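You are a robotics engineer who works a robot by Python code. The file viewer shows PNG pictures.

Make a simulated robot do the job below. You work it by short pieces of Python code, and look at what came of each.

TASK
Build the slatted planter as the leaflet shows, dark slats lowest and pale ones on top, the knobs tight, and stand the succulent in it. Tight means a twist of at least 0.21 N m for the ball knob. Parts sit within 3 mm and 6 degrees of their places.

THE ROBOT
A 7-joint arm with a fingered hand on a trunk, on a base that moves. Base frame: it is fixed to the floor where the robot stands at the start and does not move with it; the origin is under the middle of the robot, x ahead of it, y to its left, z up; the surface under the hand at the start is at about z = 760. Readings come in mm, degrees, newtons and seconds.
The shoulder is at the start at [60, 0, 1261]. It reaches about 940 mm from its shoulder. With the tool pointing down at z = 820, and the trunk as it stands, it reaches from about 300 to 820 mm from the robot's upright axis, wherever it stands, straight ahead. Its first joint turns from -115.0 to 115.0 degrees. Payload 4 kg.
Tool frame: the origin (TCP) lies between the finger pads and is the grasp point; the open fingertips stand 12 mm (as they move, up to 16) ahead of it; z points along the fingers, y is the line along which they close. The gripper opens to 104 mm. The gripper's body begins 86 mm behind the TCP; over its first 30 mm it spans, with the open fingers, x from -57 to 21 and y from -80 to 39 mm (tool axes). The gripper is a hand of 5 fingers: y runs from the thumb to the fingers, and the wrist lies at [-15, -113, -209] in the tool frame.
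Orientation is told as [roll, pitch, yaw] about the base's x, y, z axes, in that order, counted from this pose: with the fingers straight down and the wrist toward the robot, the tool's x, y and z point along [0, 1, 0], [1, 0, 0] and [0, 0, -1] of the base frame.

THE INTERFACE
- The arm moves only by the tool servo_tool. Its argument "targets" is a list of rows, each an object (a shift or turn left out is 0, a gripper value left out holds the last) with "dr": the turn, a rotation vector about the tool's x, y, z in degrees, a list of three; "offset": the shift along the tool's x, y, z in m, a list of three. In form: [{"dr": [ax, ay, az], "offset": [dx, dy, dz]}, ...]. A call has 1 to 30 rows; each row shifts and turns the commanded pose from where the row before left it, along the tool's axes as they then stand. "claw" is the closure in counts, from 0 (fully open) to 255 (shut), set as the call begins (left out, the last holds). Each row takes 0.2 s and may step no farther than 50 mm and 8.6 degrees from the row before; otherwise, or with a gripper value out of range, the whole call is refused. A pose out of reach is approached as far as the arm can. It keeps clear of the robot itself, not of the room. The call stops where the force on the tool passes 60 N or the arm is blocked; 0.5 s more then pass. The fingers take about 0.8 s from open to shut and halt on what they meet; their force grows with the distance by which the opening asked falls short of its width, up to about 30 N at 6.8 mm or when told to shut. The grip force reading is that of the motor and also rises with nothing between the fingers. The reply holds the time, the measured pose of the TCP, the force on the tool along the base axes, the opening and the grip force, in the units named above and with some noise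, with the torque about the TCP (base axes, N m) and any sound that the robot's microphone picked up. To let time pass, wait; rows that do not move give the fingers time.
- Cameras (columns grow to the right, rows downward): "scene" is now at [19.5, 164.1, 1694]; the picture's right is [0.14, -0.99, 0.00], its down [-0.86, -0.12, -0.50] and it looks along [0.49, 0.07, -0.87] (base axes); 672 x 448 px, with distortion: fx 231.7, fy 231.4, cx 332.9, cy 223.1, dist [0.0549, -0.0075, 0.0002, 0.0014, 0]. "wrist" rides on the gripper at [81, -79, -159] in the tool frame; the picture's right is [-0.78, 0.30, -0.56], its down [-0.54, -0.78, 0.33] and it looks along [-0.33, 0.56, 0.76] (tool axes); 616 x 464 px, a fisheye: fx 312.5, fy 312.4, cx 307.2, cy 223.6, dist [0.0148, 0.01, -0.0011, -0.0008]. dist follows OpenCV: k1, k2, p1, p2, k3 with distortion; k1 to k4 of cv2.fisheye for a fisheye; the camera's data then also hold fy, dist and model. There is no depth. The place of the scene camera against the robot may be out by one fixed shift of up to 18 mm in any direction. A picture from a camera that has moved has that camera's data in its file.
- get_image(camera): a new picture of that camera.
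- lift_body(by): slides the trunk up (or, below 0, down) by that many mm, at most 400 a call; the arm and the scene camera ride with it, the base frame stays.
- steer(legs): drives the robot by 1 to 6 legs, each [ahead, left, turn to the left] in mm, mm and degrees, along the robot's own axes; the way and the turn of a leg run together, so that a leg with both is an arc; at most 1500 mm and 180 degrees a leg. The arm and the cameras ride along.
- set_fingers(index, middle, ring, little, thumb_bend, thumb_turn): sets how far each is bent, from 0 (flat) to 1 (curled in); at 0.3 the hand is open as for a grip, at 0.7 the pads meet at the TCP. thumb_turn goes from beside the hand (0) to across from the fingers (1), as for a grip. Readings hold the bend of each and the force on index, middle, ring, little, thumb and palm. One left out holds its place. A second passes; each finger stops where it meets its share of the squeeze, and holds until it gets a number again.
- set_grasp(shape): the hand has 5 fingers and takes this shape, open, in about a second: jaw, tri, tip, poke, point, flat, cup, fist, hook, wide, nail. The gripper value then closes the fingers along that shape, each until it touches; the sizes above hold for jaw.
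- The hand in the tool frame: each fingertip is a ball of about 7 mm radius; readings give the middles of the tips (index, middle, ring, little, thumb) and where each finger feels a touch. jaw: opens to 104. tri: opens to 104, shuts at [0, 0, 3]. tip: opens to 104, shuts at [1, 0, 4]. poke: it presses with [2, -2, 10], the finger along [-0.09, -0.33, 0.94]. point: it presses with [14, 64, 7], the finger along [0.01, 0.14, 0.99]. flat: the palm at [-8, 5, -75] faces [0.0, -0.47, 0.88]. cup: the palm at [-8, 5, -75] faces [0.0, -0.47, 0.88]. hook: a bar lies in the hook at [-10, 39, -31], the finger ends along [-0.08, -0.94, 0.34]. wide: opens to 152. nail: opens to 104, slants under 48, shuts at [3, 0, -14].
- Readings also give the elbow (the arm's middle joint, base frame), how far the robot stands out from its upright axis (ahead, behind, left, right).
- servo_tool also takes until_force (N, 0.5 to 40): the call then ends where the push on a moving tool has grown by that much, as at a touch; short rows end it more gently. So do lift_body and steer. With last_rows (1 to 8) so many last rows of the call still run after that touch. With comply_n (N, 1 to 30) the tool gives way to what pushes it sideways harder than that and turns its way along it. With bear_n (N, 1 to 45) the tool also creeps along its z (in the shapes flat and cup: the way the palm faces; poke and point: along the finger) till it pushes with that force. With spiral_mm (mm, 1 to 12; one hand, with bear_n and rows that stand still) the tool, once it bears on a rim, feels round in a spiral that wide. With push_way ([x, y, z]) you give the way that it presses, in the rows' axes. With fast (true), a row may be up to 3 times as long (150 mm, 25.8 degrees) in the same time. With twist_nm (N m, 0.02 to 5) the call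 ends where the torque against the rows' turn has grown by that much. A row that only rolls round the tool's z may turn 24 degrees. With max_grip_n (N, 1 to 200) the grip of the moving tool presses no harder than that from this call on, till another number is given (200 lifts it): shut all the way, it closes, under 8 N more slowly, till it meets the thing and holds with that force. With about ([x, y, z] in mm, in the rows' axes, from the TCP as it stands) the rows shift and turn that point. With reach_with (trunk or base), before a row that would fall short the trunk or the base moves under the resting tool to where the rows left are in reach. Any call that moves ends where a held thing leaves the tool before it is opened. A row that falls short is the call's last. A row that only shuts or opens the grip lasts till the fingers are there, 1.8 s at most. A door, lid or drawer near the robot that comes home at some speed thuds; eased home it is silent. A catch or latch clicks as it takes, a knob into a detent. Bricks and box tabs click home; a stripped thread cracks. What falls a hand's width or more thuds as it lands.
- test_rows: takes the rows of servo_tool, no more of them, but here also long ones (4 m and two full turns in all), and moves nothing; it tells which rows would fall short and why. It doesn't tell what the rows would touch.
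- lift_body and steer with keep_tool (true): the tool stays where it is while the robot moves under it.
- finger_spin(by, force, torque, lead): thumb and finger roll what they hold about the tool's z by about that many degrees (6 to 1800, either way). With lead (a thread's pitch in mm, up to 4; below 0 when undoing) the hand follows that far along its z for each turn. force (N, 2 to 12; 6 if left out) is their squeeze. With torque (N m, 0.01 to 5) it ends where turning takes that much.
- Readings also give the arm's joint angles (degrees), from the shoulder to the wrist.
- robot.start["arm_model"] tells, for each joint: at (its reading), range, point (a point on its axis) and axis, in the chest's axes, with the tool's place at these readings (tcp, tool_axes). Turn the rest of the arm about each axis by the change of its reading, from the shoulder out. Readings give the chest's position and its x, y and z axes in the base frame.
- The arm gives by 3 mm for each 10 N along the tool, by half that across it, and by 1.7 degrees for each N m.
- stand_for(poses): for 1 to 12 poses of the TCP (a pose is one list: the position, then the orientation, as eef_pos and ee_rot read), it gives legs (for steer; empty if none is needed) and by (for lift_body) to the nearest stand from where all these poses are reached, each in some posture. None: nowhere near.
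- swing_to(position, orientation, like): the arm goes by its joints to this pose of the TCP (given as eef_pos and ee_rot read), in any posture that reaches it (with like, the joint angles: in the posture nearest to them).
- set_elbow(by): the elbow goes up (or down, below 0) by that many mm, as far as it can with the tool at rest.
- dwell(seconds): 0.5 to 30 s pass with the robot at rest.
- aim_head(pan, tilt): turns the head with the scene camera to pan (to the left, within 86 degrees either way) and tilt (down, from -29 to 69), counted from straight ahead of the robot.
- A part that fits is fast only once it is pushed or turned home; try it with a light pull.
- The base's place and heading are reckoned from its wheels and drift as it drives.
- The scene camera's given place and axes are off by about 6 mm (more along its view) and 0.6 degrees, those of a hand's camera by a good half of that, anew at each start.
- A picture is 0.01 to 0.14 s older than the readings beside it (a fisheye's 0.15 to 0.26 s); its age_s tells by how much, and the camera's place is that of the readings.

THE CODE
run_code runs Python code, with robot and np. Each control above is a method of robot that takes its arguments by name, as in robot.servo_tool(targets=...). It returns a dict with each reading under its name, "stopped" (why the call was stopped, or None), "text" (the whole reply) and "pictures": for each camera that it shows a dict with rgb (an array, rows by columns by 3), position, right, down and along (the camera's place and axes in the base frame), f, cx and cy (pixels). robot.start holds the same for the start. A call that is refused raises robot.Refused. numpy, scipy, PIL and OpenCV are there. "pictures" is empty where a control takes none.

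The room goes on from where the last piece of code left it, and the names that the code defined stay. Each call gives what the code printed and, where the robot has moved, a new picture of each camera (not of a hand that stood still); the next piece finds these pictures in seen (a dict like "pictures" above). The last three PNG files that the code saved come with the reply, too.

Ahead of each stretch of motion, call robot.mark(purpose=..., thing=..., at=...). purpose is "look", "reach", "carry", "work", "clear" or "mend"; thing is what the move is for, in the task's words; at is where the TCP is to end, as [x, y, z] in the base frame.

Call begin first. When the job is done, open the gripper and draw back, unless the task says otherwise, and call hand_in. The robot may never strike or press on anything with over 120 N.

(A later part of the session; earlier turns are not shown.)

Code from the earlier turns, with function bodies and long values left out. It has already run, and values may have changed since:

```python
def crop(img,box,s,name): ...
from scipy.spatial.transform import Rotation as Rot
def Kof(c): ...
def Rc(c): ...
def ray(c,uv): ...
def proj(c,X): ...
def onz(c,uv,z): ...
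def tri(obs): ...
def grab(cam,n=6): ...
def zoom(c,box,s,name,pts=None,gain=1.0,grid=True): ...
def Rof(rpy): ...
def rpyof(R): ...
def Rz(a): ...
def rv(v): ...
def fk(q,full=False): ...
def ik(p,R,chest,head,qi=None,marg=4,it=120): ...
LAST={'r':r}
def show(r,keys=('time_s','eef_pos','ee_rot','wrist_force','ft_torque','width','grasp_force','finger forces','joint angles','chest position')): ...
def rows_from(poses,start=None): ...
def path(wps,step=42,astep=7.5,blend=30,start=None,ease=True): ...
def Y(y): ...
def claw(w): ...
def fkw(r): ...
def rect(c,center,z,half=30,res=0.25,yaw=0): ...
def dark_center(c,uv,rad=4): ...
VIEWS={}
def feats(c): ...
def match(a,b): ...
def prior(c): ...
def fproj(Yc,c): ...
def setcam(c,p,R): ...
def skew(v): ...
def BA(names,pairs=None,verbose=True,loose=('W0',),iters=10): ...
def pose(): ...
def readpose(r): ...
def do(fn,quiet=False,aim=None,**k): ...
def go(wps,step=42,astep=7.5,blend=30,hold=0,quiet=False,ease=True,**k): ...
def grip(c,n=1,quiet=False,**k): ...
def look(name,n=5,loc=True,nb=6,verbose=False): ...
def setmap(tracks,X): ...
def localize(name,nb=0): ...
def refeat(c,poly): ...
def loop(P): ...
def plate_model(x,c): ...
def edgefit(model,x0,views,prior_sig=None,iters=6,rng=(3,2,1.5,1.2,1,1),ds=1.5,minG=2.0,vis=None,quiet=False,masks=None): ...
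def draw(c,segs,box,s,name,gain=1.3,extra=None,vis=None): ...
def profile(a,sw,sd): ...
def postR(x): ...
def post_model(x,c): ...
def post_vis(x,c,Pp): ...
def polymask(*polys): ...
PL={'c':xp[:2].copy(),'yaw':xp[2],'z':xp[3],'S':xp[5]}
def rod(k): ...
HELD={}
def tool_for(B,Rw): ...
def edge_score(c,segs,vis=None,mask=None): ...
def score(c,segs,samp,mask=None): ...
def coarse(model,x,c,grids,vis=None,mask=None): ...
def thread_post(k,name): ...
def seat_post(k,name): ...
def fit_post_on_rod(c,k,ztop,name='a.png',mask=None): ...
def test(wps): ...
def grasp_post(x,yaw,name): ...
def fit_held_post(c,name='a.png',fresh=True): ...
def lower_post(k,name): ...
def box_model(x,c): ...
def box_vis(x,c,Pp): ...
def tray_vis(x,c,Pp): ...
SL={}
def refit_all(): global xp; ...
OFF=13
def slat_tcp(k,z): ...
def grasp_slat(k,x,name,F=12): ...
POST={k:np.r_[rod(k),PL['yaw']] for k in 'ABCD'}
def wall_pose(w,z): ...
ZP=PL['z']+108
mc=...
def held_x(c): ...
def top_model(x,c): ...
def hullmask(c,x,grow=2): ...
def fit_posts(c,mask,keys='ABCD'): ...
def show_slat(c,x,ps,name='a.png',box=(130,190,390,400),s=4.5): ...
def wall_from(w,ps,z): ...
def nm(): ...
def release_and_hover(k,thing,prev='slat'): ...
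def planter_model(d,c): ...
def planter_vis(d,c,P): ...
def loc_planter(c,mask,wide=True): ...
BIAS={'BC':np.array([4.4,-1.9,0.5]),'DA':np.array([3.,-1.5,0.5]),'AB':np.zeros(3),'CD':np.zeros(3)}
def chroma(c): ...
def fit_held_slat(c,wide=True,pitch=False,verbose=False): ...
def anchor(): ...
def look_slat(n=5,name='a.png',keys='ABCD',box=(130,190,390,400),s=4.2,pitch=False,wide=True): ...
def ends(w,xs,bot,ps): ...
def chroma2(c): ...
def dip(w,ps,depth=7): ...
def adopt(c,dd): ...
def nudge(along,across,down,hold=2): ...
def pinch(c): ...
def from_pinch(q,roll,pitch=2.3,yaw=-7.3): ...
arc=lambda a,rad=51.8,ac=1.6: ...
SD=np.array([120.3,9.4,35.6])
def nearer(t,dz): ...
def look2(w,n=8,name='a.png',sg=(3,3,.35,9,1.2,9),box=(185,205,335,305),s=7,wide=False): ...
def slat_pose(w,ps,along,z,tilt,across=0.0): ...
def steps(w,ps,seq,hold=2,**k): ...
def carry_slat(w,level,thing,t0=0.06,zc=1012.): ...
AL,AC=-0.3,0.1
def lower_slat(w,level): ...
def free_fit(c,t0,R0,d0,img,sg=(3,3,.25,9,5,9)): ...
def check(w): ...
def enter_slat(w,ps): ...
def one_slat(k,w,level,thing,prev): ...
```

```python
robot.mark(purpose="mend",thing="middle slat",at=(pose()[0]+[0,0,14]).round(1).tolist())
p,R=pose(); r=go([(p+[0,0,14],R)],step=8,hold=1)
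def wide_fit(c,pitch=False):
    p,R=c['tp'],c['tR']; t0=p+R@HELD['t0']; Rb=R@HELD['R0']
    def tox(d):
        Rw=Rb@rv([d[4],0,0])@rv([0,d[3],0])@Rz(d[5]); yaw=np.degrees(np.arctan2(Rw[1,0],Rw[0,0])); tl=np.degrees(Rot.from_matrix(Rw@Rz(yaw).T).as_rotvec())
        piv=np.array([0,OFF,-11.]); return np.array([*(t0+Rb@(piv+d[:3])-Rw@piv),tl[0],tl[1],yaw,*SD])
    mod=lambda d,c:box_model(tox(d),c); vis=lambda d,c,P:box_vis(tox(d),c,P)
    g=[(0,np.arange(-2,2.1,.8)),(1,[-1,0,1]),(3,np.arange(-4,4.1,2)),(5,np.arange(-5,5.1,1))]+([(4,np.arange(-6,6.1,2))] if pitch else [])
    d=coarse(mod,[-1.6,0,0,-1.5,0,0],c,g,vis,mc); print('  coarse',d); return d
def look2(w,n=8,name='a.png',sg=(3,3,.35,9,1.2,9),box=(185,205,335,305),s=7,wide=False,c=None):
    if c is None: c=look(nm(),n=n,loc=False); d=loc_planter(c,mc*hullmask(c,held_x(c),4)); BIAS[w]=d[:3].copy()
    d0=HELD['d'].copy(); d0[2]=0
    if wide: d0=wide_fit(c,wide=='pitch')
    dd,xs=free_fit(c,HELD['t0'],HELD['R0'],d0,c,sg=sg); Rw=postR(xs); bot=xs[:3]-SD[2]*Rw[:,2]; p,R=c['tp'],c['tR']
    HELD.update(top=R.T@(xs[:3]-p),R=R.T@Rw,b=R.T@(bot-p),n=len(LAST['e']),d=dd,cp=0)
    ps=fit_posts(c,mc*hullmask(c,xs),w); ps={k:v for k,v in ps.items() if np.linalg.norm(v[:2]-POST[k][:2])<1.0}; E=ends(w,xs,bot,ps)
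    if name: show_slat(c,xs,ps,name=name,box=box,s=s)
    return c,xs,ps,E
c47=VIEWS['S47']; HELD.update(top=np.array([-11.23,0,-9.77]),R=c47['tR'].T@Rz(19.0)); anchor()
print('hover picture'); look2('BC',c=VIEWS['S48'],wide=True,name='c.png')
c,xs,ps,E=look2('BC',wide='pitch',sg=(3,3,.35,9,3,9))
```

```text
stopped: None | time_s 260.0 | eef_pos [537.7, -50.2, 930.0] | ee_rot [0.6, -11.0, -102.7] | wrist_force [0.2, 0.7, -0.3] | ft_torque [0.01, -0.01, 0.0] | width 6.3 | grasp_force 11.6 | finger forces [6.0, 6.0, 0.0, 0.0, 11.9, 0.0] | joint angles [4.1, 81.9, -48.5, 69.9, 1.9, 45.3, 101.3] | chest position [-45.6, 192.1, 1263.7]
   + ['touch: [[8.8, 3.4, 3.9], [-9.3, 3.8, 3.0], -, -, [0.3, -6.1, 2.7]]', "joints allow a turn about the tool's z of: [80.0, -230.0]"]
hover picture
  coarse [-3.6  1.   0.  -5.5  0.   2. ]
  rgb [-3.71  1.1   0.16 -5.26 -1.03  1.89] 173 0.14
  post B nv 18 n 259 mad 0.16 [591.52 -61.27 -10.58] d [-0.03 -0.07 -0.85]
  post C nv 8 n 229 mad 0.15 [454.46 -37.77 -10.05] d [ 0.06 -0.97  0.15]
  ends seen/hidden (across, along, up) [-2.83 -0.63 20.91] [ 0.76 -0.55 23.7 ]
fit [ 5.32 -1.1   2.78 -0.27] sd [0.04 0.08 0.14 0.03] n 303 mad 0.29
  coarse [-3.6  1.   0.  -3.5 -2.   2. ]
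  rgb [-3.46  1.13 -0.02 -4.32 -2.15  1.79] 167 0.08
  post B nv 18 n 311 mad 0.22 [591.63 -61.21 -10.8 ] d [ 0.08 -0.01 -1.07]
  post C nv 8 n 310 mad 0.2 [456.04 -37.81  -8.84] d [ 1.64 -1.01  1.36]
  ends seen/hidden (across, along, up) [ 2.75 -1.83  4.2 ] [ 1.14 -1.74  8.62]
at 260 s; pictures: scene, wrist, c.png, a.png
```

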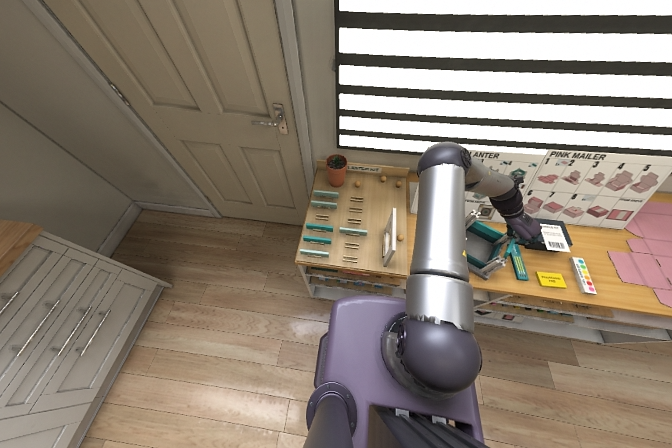

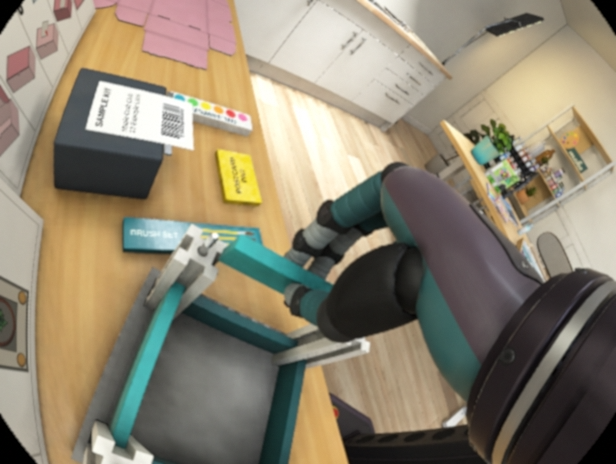

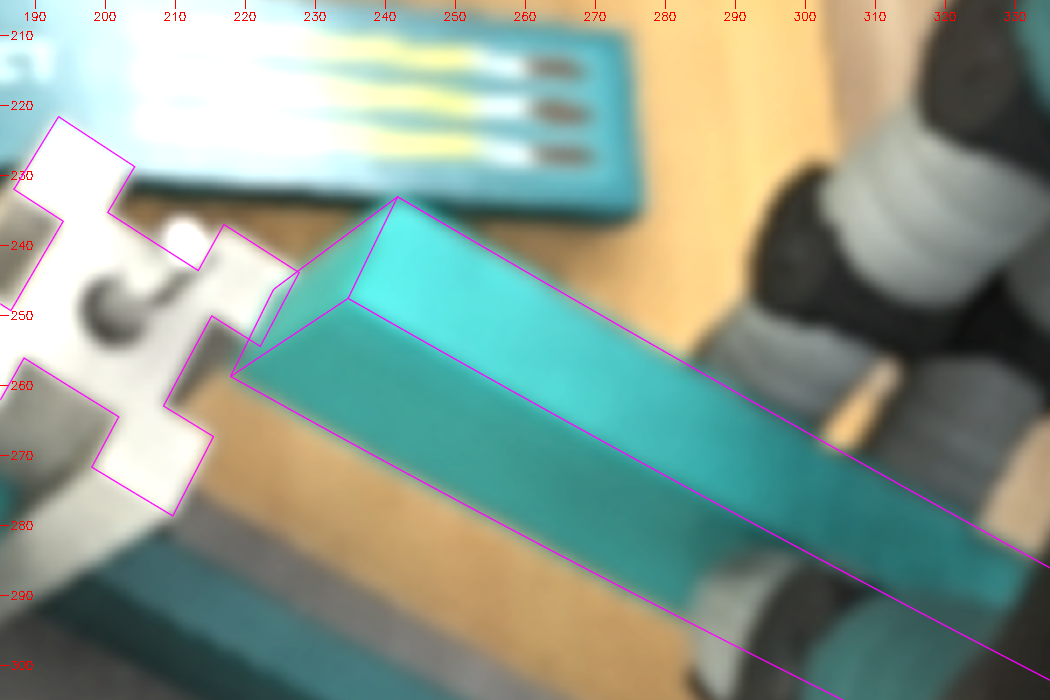

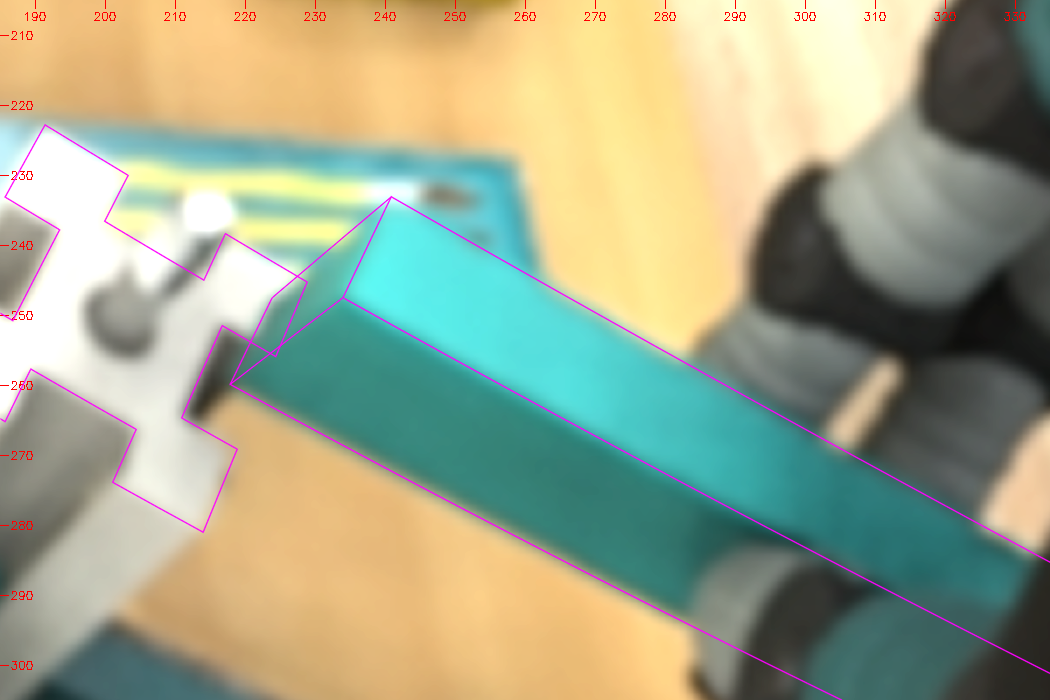

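```python
anchor()
r=go([slat_pose('BC',{},AL,10,0,AC)],step=12,astep=5,hold=1,quiet=True)
c,xs,ps,E=look2('BC',sg=(3,3,.3,9,1.0,9),name='c.png')
robot.mark(purpose="carry",thing="middle slat",at=tool_for(*wall_pose('BC',PL['z']+36))[0].round(1).tolist())
if HELD['n']>120:
    r,dp=enter_slat('BC',ps)
    if r is not None and abs(dp)<1.6 and np.abs(LAST['F']).max()<1.3: r,e=lower_slat('BC',1)
```

```text
fit [ 4.28 -2.43  3.24 -0.15] sd [0.03 0.05 0.11 0.03] n 379 mad 0.28
  rgb [-0.17 -0.11  0.12  0.16 -0.09 -0.17] 175 0.14
  post B nv 18 n 278 mad 0.22 [591.58 -61.26 -10.71] d [ 0.03 -0.06 -0.98]
  post C nv 5 n 130 mad 0.21 [457.44 -37.11  -8.43] d [ 3.04 -0.31  1.77]
  ends seen/hidden (across, along, up) [-1.11 -0.23  9.86] [-1.57 -0.23 10.08]
fit [ 4.73 -2.69  2.18 -0.22] sd [0.03 0.05 0.1  0.03] n 379 mad 0.26
  rgb [ 0.04 -0.03  0.03 -0.19 -0.03 -0.  ] 176 0.15
  post B nv 15 n 274 mad 0.21 [591.54 -61.25 -10.42] d [-0.01 -0.05 -0.69]
  post C nv 5 n 130 mad 0.27 [457.04 -37.09  -8.17] d [ 2.64 -0.29  2.03]
  ends seen/hidden (across, along, up) [-1.75 -0.77  3.57] [-1.17 -0.77  4.  ]
ran force across/along/up [-0.43 -0.99  0.  ] z 926.2
fit [ 5.25 -2.6   1.86 -0.46] sd [0.03 0.04 0.11 0.02] n 383 mad 0.26
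  rgb [-0.03  0.02  0.04 -0.74 -0.09 -0.66] 174 0.14
  post B nv 17 n 270 mad 0.2 [591.53 -61.28 -10.5 ] d [-0.02 -0.08 -0.76]
  post C nv 7 n 173 mad 0.21 [456.73 -37.35  -8.89] d [ 2.33 -0.55  1.31]
  ends seen/hidden (across, along, up) [ 0.74 -0.97  3.35] [-0.46 -0.96  3.44]
ran force across/along/up [0.24 0.21 0.22] z 916.5
fit [ 4.78 -1.12  2.44 -0.26] sd [0.03 0.04 0.1  0.02] n 384 mad 0.28
  rgb [-0.08  0.24  0.18 -0.6   0.31 -0.44] 182 0.18
  post B nv 15 n 287 mad 0.19 [591.55 -61.27 -10.2 ] d [ 0.   -0.07 -0.47]
  post C nv 8 n 183 mad 0.21 [456.84 -37.55  -9.82] d [ 2.44 -0.75  0.38]
  ends seen/hidden (across, along, up) [ 1.17  0.07 -5.7 ] [ 1.62  0.08 -6.69]
change in hand: pitch 0.4 yaw 0.2
stopped: None | time_s 267.4 | eef_pos [537.8, -58.4, 849.4] | ee_rot [2.4, 5.2, -101.3] | wrist_force [-0.6, 0.7, 1.9] | ft_torque [0.0, 0.0, -0.01] | width 5.9 | grasp_force 11.2 | finger forces [5.7, 4.8, 0.0, 0.0, 11.5, 0.1] | joint angles [16.6, 82.9, -36.9, 67.1, 8.5, 34.5, 91.4] | chest position [-45.8, 191.9, 1263.8]
   + ['touch: [[9.0, 3.6, 4.2], [-10.0, 3.5, 3.7], -, -, [-0.3, -7.0, 2.1]]', "joints allow a turn about the tool's z of: [60.0, -190.0]"]
rest z wanted 822.9 is 821.9
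at 267 s; pictures: scene, wrist, c.png, a.png, b.png
```

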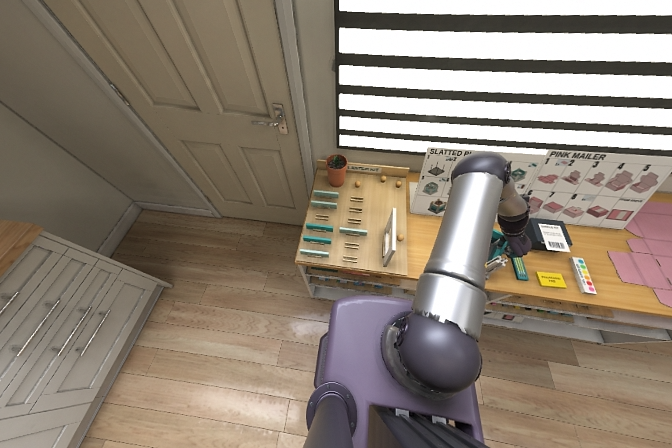

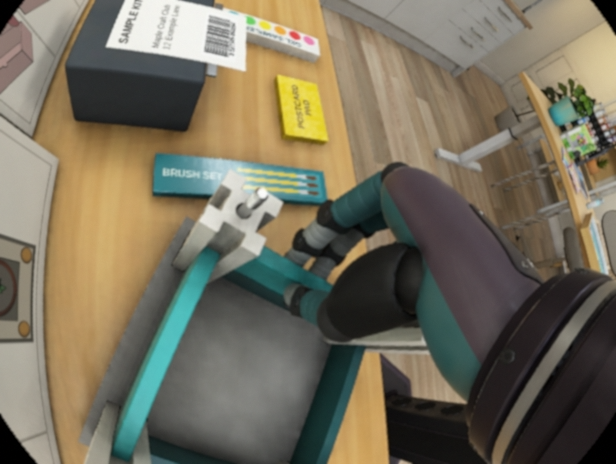

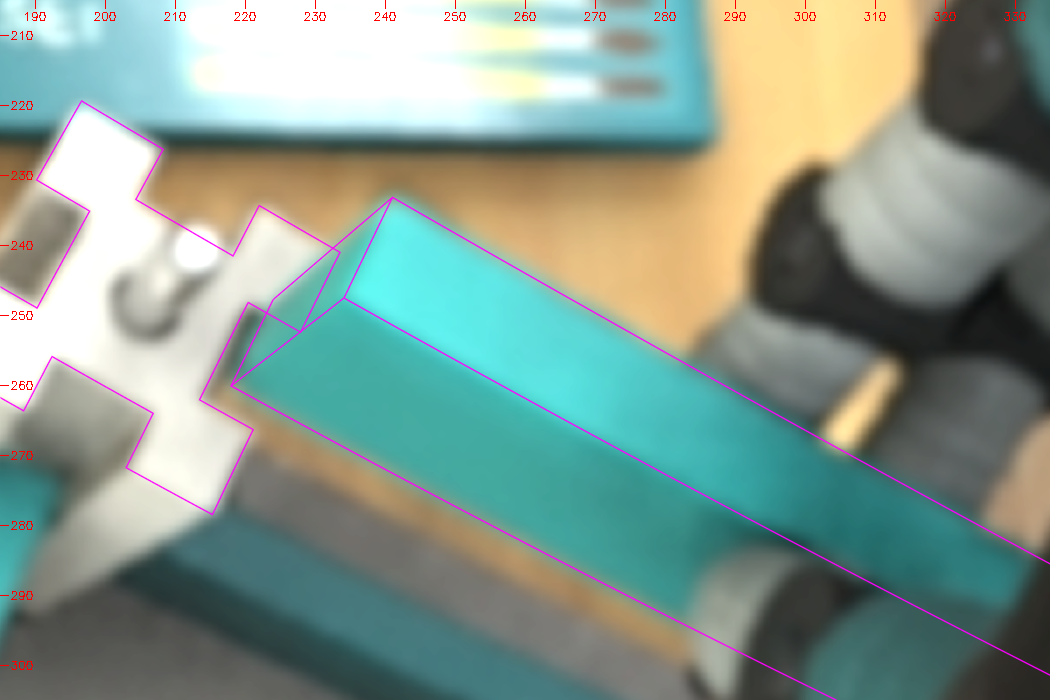

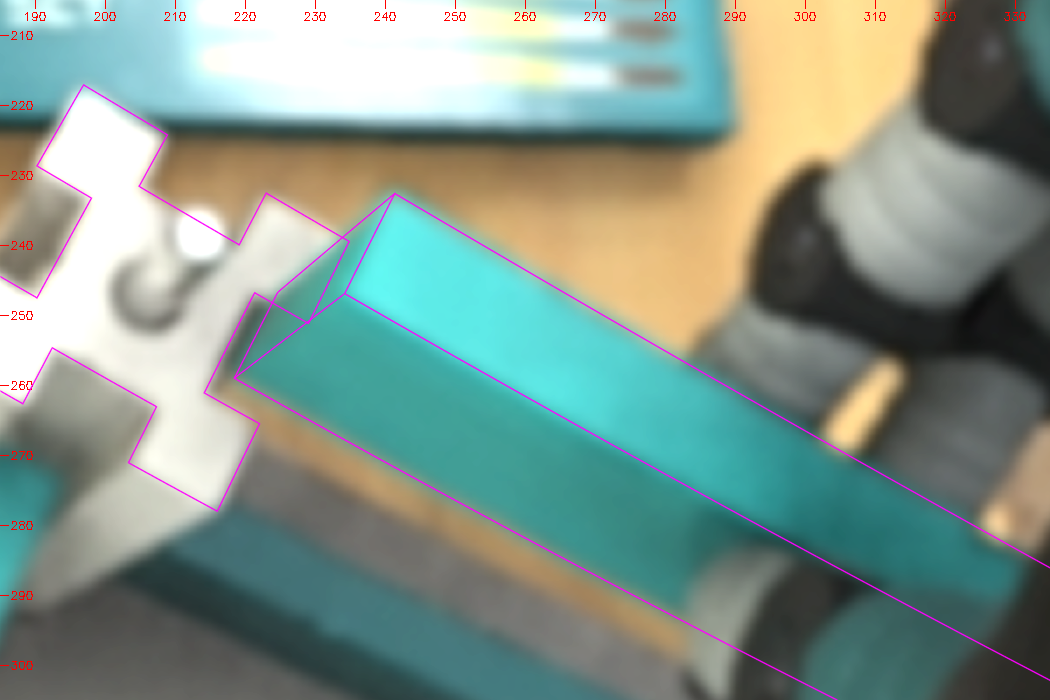

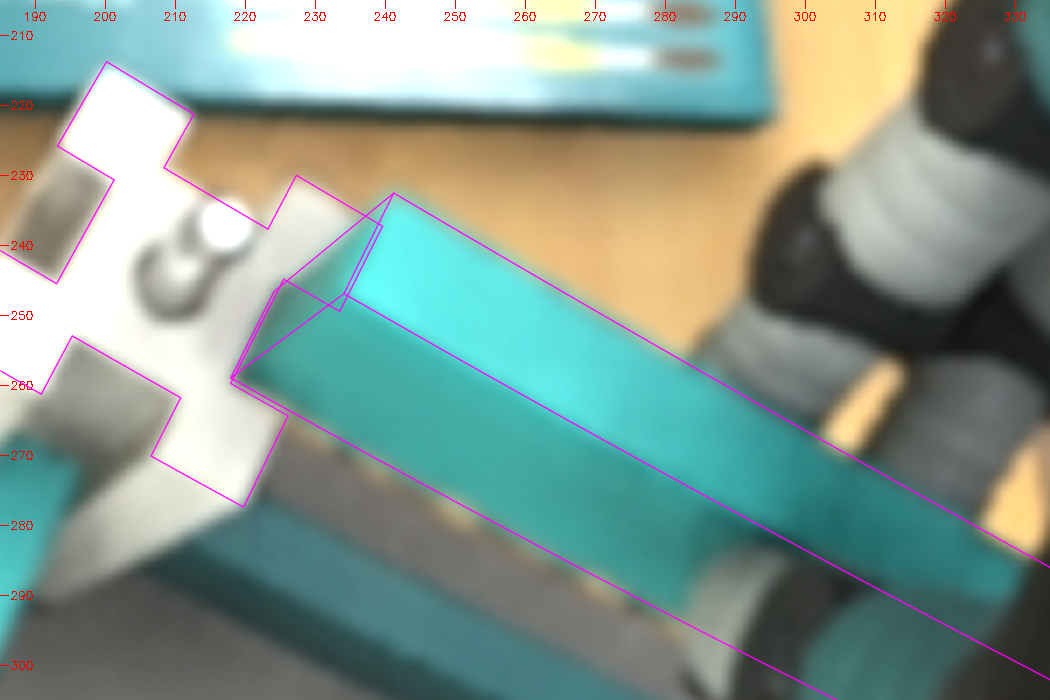

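```python
c=VIEWS['S53']; segs=planter_model(np.zeros(4),c)
draw(c,segs,(60,190,420,464),3.6,'a.png',gain=1.0,vis=lambda P:planter_vis(np.zeros(4),c,P))
c=VIEWS['S43']; draw(c,segs,(60,190,420,464),3.6,'b.png',gain=1.2,vis=lambda P:planter_vis(np.zeros(4),c,P))
```

```text
at 267 s; pictures: a.png, b.png
```

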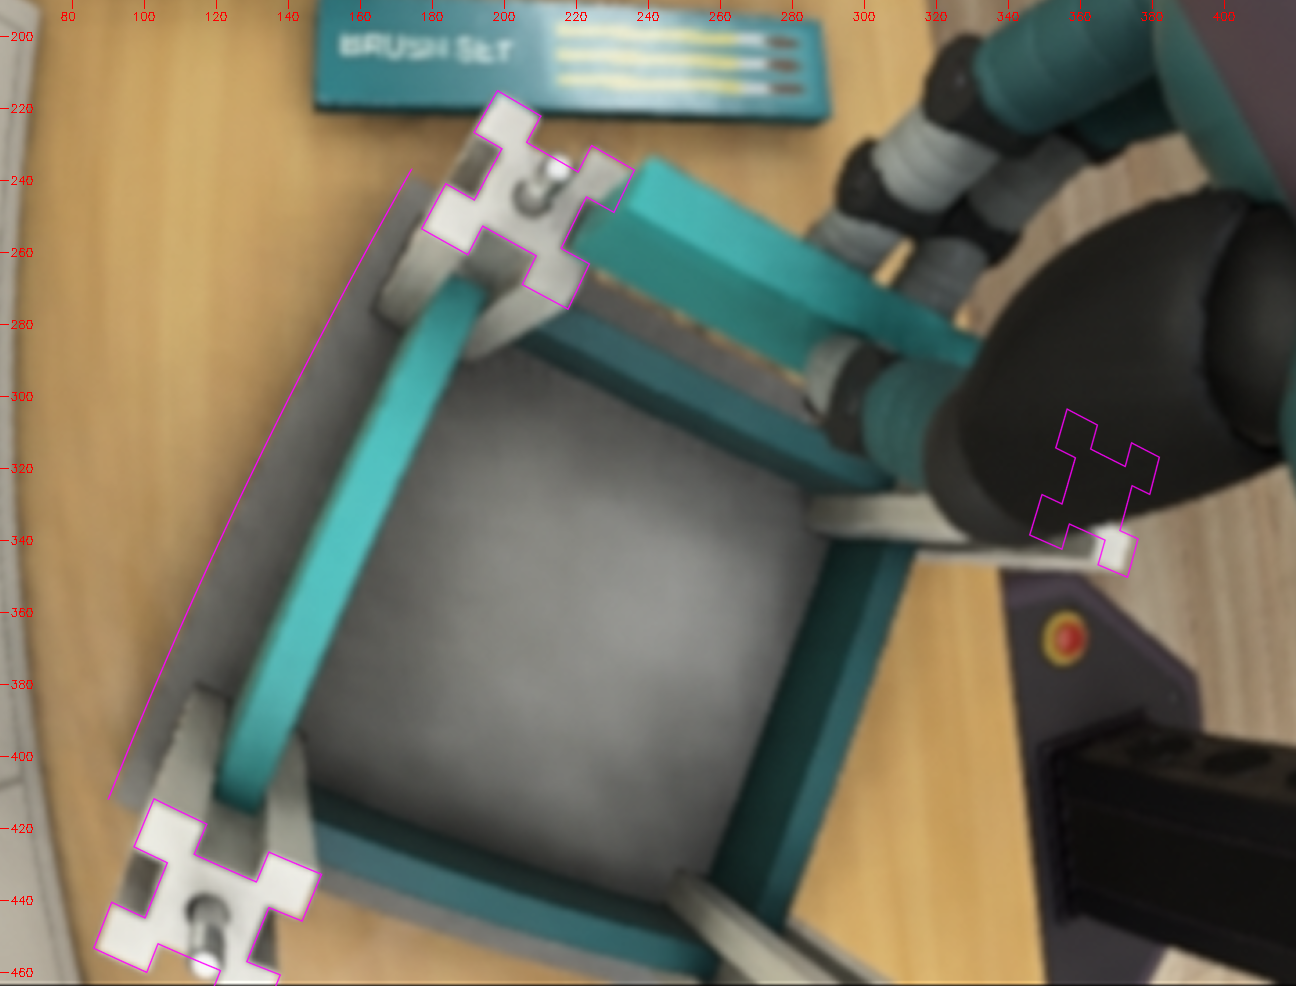

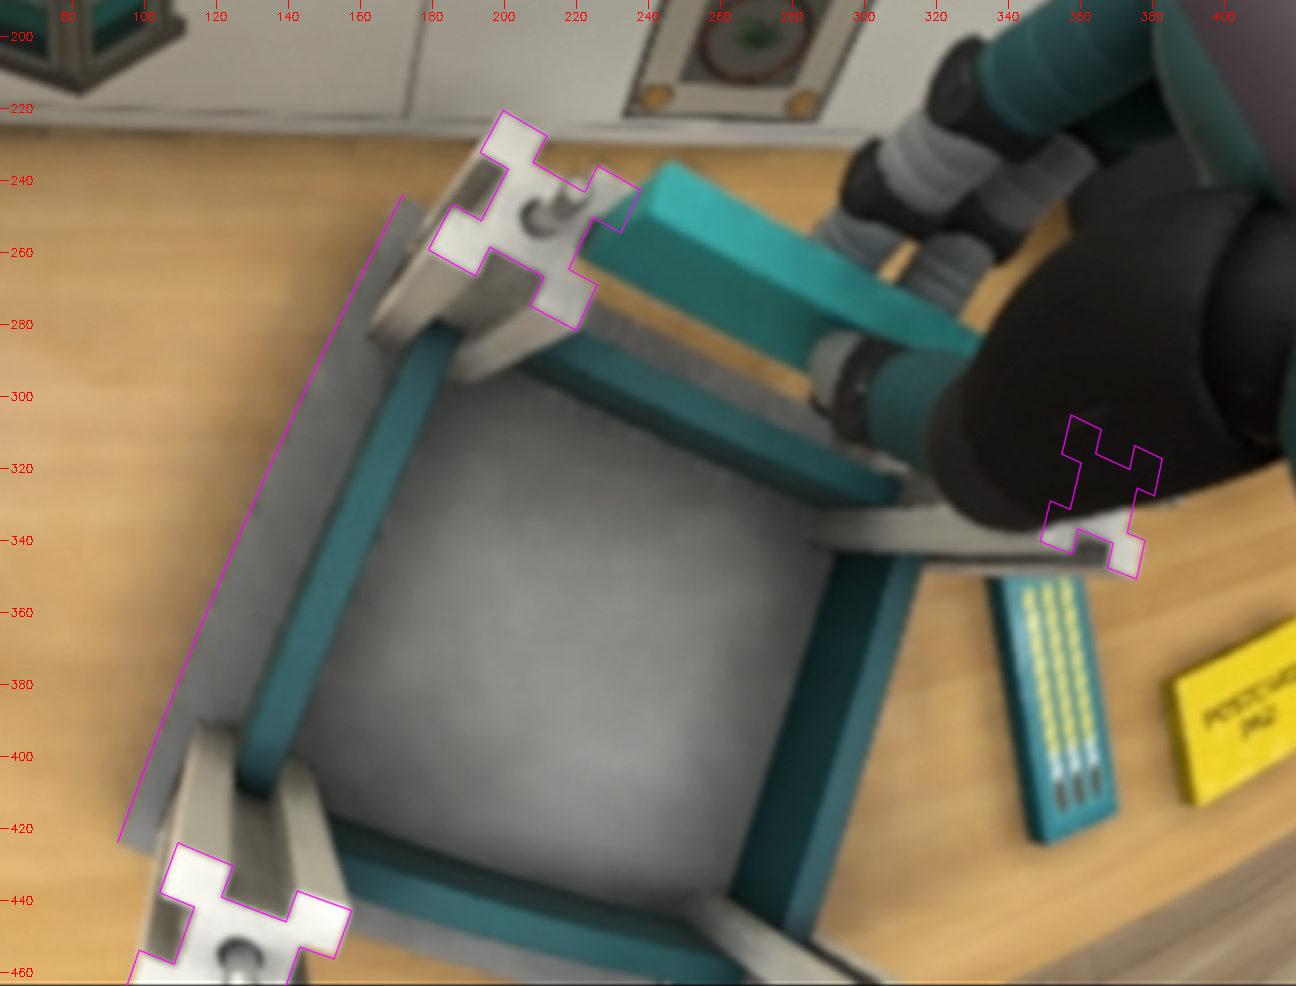

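```python
import inspect
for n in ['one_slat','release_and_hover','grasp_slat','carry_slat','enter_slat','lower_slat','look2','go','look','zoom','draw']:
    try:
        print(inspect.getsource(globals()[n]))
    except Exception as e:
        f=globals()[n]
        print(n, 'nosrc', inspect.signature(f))
print(pose())
print(SL)
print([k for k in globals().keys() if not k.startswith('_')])
```

```text
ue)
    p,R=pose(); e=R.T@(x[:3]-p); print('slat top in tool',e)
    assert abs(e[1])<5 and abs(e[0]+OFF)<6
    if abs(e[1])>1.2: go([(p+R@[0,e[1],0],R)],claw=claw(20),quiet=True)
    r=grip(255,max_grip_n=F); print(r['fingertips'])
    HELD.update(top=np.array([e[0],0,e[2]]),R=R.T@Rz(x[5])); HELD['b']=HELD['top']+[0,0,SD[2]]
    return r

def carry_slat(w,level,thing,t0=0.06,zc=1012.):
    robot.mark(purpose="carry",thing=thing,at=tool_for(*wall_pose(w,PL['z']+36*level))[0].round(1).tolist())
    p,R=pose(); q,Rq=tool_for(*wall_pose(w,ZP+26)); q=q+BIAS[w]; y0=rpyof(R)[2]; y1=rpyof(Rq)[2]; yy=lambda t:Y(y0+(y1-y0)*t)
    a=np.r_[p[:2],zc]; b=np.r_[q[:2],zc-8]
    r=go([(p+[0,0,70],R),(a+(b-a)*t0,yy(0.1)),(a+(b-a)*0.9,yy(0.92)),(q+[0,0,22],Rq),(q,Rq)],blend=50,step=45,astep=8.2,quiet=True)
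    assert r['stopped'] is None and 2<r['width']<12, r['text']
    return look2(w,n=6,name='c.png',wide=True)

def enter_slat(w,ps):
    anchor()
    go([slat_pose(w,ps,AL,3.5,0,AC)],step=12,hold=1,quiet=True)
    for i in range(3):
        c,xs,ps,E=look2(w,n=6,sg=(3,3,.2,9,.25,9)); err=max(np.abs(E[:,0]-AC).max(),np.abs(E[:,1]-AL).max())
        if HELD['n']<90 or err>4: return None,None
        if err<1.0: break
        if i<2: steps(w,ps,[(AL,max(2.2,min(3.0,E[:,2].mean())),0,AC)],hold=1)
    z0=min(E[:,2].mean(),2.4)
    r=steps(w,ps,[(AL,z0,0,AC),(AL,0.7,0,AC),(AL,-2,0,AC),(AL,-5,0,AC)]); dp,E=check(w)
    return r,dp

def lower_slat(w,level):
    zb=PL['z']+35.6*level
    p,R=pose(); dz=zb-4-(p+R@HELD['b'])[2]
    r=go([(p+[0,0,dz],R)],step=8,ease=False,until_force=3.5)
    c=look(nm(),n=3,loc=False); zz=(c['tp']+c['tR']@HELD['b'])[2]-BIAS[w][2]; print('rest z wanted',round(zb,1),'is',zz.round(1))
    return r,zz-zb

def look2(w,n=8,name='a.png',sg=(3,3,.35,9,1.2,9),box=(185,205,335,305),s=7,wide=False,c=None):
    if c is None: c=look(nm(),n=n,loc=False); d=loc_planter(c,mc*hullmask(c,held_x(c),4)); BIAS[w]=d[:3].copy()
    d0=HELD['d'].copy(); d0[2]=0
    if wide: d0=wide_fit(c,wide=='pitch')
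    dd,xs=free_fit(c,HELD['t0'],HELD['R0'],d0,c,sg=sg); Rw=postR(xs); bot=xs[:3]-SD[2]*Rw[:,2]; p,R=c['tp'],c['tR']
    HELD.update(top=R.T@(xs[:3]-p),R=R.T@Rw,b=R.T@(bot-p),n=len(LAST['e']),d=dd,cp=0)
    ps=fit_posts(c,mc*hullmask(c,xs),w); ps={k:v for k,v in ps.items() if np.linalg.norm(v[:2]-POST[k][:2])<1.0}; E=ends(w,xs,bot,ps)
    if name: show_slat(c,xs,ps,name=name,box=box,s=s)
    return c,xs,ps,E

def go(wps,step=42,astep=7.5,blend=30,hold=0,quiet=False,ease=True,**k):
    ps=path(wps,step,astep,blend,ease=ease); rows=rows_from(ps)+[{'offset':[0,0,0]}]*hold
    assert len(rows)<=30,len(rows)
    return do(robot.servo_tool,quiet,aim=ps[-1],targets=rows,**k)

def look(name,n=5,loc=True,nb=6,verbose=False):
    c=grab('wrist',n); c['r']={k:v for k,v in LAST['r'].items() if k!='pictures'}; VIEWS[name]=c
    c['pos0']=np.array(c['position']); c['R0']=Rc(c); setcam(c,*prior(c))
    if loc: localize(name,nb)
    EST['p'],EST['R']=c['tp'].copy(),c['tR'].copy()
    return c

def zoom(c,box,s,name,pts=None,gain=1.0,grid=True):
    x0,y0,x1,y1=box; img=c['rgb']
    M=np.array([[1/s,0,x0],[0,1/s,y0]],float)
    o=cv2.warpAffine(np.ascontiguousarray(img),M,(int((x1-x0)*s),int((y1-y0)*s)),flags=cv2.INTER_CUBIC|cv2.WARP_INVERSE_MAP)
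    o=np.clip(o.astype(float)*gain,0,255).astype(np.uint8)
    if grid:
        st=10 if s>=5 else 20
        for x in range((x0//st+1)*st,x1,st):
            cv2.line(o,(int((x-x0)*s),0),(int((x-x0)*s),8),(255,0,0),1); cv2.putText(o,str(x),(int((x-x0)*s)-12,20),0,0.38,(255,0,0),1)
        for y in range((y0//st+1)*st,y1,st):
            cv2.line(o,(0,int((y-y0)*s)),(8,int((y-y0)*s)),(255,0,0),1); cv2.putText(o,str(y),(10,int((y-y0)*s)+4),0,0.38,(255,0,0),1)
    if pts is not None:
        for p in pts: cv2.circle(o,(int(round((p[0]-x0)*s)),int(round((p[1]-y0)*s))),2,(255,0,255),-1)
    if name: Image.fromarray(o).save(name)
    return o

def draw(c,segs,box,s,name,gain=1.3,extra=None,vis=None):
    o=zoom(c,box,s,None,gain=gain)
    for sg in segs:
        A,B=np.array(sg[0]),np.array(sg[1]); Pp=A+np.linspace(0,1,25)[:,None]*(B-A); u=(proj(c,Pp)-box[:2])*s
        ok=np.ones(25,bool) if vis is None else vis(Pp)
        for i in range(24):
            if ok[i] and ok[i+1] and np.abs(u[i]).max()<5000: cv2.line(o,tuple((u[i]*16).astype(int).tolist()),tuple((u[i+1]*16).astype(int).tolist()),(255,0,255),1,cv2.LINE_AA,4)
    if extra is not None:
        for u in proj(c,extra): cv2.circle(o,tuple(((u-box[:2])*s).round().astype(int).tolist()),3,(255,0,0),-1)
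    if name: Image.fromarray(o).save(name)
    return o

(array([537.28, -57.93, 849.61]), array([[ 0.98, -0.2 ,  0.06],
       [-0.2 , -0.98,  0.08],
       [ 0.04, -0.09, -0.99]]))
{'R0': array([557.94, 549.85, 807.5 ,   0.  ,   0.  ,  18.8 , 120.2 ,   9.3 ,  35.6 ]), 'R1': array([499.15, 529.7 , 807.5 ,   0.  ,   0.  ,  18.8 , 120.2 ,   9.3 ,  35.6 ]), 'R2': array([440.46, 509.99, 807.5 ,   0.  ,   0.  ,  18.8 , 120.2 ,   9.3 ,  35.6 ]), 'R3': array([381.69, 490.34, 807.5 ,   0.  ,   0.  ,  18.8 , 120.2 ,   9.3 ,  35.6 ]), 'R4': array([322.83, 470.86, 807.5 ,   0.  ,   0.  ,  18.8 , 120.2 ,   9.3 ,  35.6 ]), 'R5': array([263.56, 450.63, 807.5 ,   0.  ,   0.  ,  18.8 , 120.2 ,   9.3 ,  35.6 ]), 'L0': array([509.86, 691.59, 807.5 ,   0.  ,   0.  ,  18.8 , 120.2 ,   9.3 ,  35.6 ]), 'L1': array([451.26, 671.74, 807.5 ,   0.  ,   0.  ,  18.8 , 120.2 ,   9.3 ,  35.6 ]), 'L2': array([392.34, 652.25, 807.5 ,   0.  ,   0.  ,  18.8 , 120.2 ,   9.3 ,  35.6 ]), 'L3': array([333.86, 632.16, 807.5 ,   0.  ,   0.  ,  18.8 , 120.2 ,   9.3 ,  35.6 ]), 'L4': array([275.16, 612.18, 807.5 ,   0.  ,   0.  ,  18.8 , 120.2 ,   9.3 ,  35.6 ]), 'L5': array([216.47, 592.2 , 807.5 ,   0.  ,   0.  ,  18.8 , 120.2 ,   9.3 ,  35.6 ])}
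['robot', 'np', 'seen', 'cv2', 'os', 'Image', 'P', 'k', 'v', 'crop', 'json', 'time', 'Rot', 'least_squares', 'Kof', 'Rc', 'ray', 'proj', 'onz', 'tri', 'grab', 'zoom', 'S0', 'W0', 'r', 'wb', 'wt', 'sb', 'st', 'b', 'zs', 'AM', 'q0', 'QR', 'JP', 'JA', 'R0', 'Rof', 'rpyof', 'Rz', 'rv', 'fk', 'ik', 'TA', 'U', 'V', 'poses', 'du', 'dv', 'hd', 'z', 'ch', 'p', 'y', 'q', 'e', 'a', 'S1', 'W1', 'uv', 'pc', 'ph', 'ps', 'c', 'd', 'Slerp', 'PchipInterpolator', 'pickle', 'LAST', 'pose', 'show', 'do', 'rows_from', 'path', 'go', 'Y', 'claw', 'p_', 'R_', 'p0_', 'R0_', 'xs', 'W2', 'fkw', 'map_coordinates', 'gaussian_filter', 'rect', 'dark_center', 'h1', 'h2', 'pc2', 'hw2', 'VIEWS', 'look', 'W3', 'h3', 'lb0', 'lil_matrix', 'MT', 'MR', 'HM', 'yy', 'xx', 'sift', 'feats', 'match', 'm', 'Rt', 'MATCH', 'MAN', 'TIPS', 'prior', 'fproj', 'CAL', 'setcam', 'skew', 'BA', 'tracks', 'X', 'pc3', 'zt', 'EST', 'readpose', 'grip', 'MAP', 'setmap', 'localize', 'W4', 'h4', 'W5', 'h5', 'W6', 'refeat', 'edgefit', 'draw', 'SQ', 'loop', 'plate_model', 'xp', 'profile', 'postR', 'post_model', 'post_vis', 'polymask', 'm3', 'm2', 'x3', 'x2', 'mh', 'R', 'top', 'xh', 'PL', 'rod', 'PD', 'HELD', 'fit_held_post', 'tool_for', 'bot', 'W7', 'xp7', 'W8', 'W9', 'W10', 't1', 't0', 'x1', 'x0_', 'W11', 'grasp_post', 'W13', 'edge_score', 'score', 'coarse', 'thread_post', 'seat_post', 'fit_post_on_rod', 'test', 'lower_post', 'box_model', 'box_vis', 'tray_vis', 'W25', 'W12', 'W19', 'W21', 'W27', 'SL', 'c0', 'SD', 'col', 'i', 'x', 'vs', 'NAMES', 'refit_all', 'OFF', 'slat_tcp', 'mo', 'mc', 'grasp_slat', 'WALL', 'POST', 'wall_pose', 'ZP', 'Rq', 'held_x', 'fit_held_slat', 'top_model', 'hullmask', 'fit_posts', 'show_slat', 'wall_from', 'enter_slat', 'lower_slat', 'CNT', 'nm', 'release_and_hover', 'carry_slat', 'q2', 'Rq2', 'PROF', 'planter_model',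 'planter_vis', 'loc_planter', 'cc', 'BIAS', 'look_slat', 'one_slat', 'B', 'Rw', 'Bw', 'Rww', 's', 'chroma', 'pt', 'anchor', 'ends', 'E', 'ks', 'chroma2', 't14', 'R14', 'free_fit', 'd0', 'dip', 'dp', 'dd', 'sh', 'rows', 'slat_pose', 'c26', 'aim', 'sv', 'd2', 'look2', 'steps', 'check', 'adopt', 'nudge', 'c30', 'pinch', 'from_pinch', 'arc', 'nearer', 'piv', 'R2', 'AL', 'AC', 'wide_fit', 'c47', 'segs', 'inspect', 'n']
at 267 s; pictures: none, as the robot has not moved
```

```python
r,dz=one_slat('L3','DA',1,'middle slat','middle slat')
print(dz)
```

```text
stopped: None | time_s 275.7 | eef_pos [331.6, 645.4, 838.0] | ee_rot [-0.1, 0.4, 18.7] | wrist_force [0.4, 0.3, 0.2] | ft_torque [0.0, 0.0, 0.02] | width 32.3 | grasp_force 0.0 | finger forces [0.0, 0.1, 0.1, 0.1, 0.0, 0.0] | joint angles [-68.3, 79.3, -35.4, 90.8, -17.5, -4.8, 84.0] | chest position [-47.9, 194.9, 1265.0]
   + ["joints allow a turn about the tool's z of: [140.0, -360.0]"]
S57 n 14 inl 9 tcp [331.42 644.52 837.52] [-0.16  0.32 18.58] corr [-0.35 -0.63 -0.51  0.03  0.01  0.04]
fit [333.96 631.77 807.53   0.33  -0.04  18.84 120.2    9.34  35.58] sd [0.15 0.09 0.29 0.24 0.09 0.14 0.1  0.04 0.1 ] n 159 mad 0.11
stored [333.86 632.16 807.5 ]
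colour of top [ 42 102 103]
S58 n 21 inl 10 tcp [329.92 643.9  799.17] [-0.09 -0.13 19.01] corr [-0.1  -0.47 -0.   -0.    0.    0.03]
slat top in tool [-12.4   -0.03  -8.35]
stopped: None | time_s 278.8 | eef_pos [331.2, 645.1, 799.0] | ee_rot [0.0, -0.2, 19.1] | wrist_force [2.2, 0.6, 0.9] | ft_torque [-0.01, -0.05, 0.02] | width 5.8 | grasp_force 11.6 | finger forces [5.5, 4.2, 0.0, 0.0, 8.3, 0.0] | joint angles [-69.6, 86.2, -36.6, 87.2, -13.9, -6.6, 85.2] | chest position [-47.9, 195.0, 1265.0]
   + ['mean force: [0.55, 0.17, 0.31]', 'touch: [[9.0, 4.5, 5.0], [-9.4, 4.6, 4.6], -, -, [0.1, -6.8, 2.0]]', "joints allow a turn about the tool's z of: [130.0, -210.0]"]
[[9.1, 9.3, 4.0], [-9.3, 8.9, 3.9], [-26.0, -6.6, -58.4], [-36.1, -8.0, -63.3], [-0.4, -12.1, 3.2]]
fit [ 5.98 -0.25  1.31 -0.09] sd [0.05 0.06 0.13 0.03] n 454 mad 0.22
  coarse [-3.6 -1.   0.  -3.5  0.   5. ]
  rgb [-3.92 -0.04  0.08 -3.18 -0.43  5.3 ] 170 0.14
  post D nv 8 n 278 mad 0.27 [479.72 100.07  -8.24] d [ 0.97 -0.45  2.5 ]
  post A nv 18 n 288 mad 0.14 [616.4   76.08 -10.28] d [0.2  0.08 0.81]
  ends seen/hidden (across, along, up) [-3.63 -0.58 23.34] [ 7.14 -0.09 24.7 ]
fit [ 6.23 -0.12  1.12 -0.09] sd [0.04 0.06 0.11 0.03] n 431 mad 0.19
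  rgb [-0.23 -0.06  0.05 -0.48  0.1  -1.45] 164 0.16
  post A nv 16 n 312 mad 0.15 [616.22  75.96 -10.13] d [ 0.02 -0.04  0.96]
  ends seen/hidden (across, along, up) [ 0.08 -0.78  3.25] [-2.41 -0.75  3.31]
ran force across/along/up [ 0.04 -0.81 -0.5 ] z 923.7
fit [ 6.38 -1.68  1.78 -0.08] sd [0.04 0.05 0.11 0.03] n 446 mad 0.21
  rgb [-0.36 -0.03  0.03 -0.4   0.02 -1.68] 166 0.18
  post D nv 4 n 158 mad 0.2 [479.43  99.82  -8.42] d [ 0.69 -0.7   2.33]
  post A nv 16 n 305 mad 0.15 [616.3   76.09 -10.32] d [0.1  0.09 0.77]
  ends seen/hidden (across, along, up) [-0.68 -1.32  1.98] [-1.79 -1.31  2.01]
ran force across/along/up [ 0.12 -0.08  0.3 ] z 924.1
fit [ 6.75 -1.26  2.12  0.23] sd [0.04 0.06 0.11 0.03] n 436 mad 0.23
  rgb [-0.36  0.13  0.06 -0.46  0.14 -1.38] 162 0.19
  post D nv 5 n 180 mad 0.27 [479.    99.87  -9.84] d [ 0.25 -0.65  0.91]
  post A nv 16 n 284 mad 0.16 [616.36  76.12 -10.29] d [0.16 0.12 0.8 ]
  ends seen/hidden (across, along, up) [-0.99 -0.68  2.78] [-1.09 -0.68  2.76]
ran force across/along/up [-0.53 -0.25  0.09] z 918.5
fit [ 6.02 -1.33  1.44 -0.06] sd [0.04 0.05 0.1  0.03] n 446 mad 0.21
  rgb [-0.23  0.27  0.06 -0.27  1.51 -1.12] 165 0.17
  post D nv 7 n 167 mad 0.18 [479.64  98.99  -7.24] d [ 0.89 -1.53  3.51]
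  post A nv 15 n 288 mad 0.14 [616.39  76.02 -10.03] d [0.19 0.02 1.06]
  ends seen/hidden (across, along, up) [ 0.88  0.5  -1.83] [ 2.03  0.56 -5.5 ]
change in hand: pitch 1.4 yaw 0.3
stopped: stopped in row 10: the force on the tool changed by as much as was asked; the commanded pose now lies on the row's line, as far along as the tool got | time_s 291.6 | eef_pos [564.1, 80.8, 848.6] | ee_rot [0.5, 3.3, -103.7] | wrist_force [0.7, 0.5, 0.9] | ft_torque [0.0, 0.03, -0.04] | width 4.7 | grasp_force 11.9 | finger forces [7.4, 3.6, 0.0, 0.0, 11.0, 0.1] | joint angles [0.9, 85.5, -40.3, 63.2, 12.4, 48.2, 103.3] | chest position [-44.6, 193.0, 1262.8]
   + ['touch: [[6.3, 2.7, 3.7], [-9.4, 4.0, 4.8], -, -, [0.1, -6.8, 3.6]]', "joints allow a turn about the tool's z of: [70.0, -230.0]", "stopped in row 10: the force on the tool changed by as much as was asked; the commanded pose now lies on the row's line, as far along as the tool got"]
rest z wanted 822.9 is 822.6
-0.31335847257673777
at 292 s; pictures: scene, wrist, c.png, a.png, b.png
```

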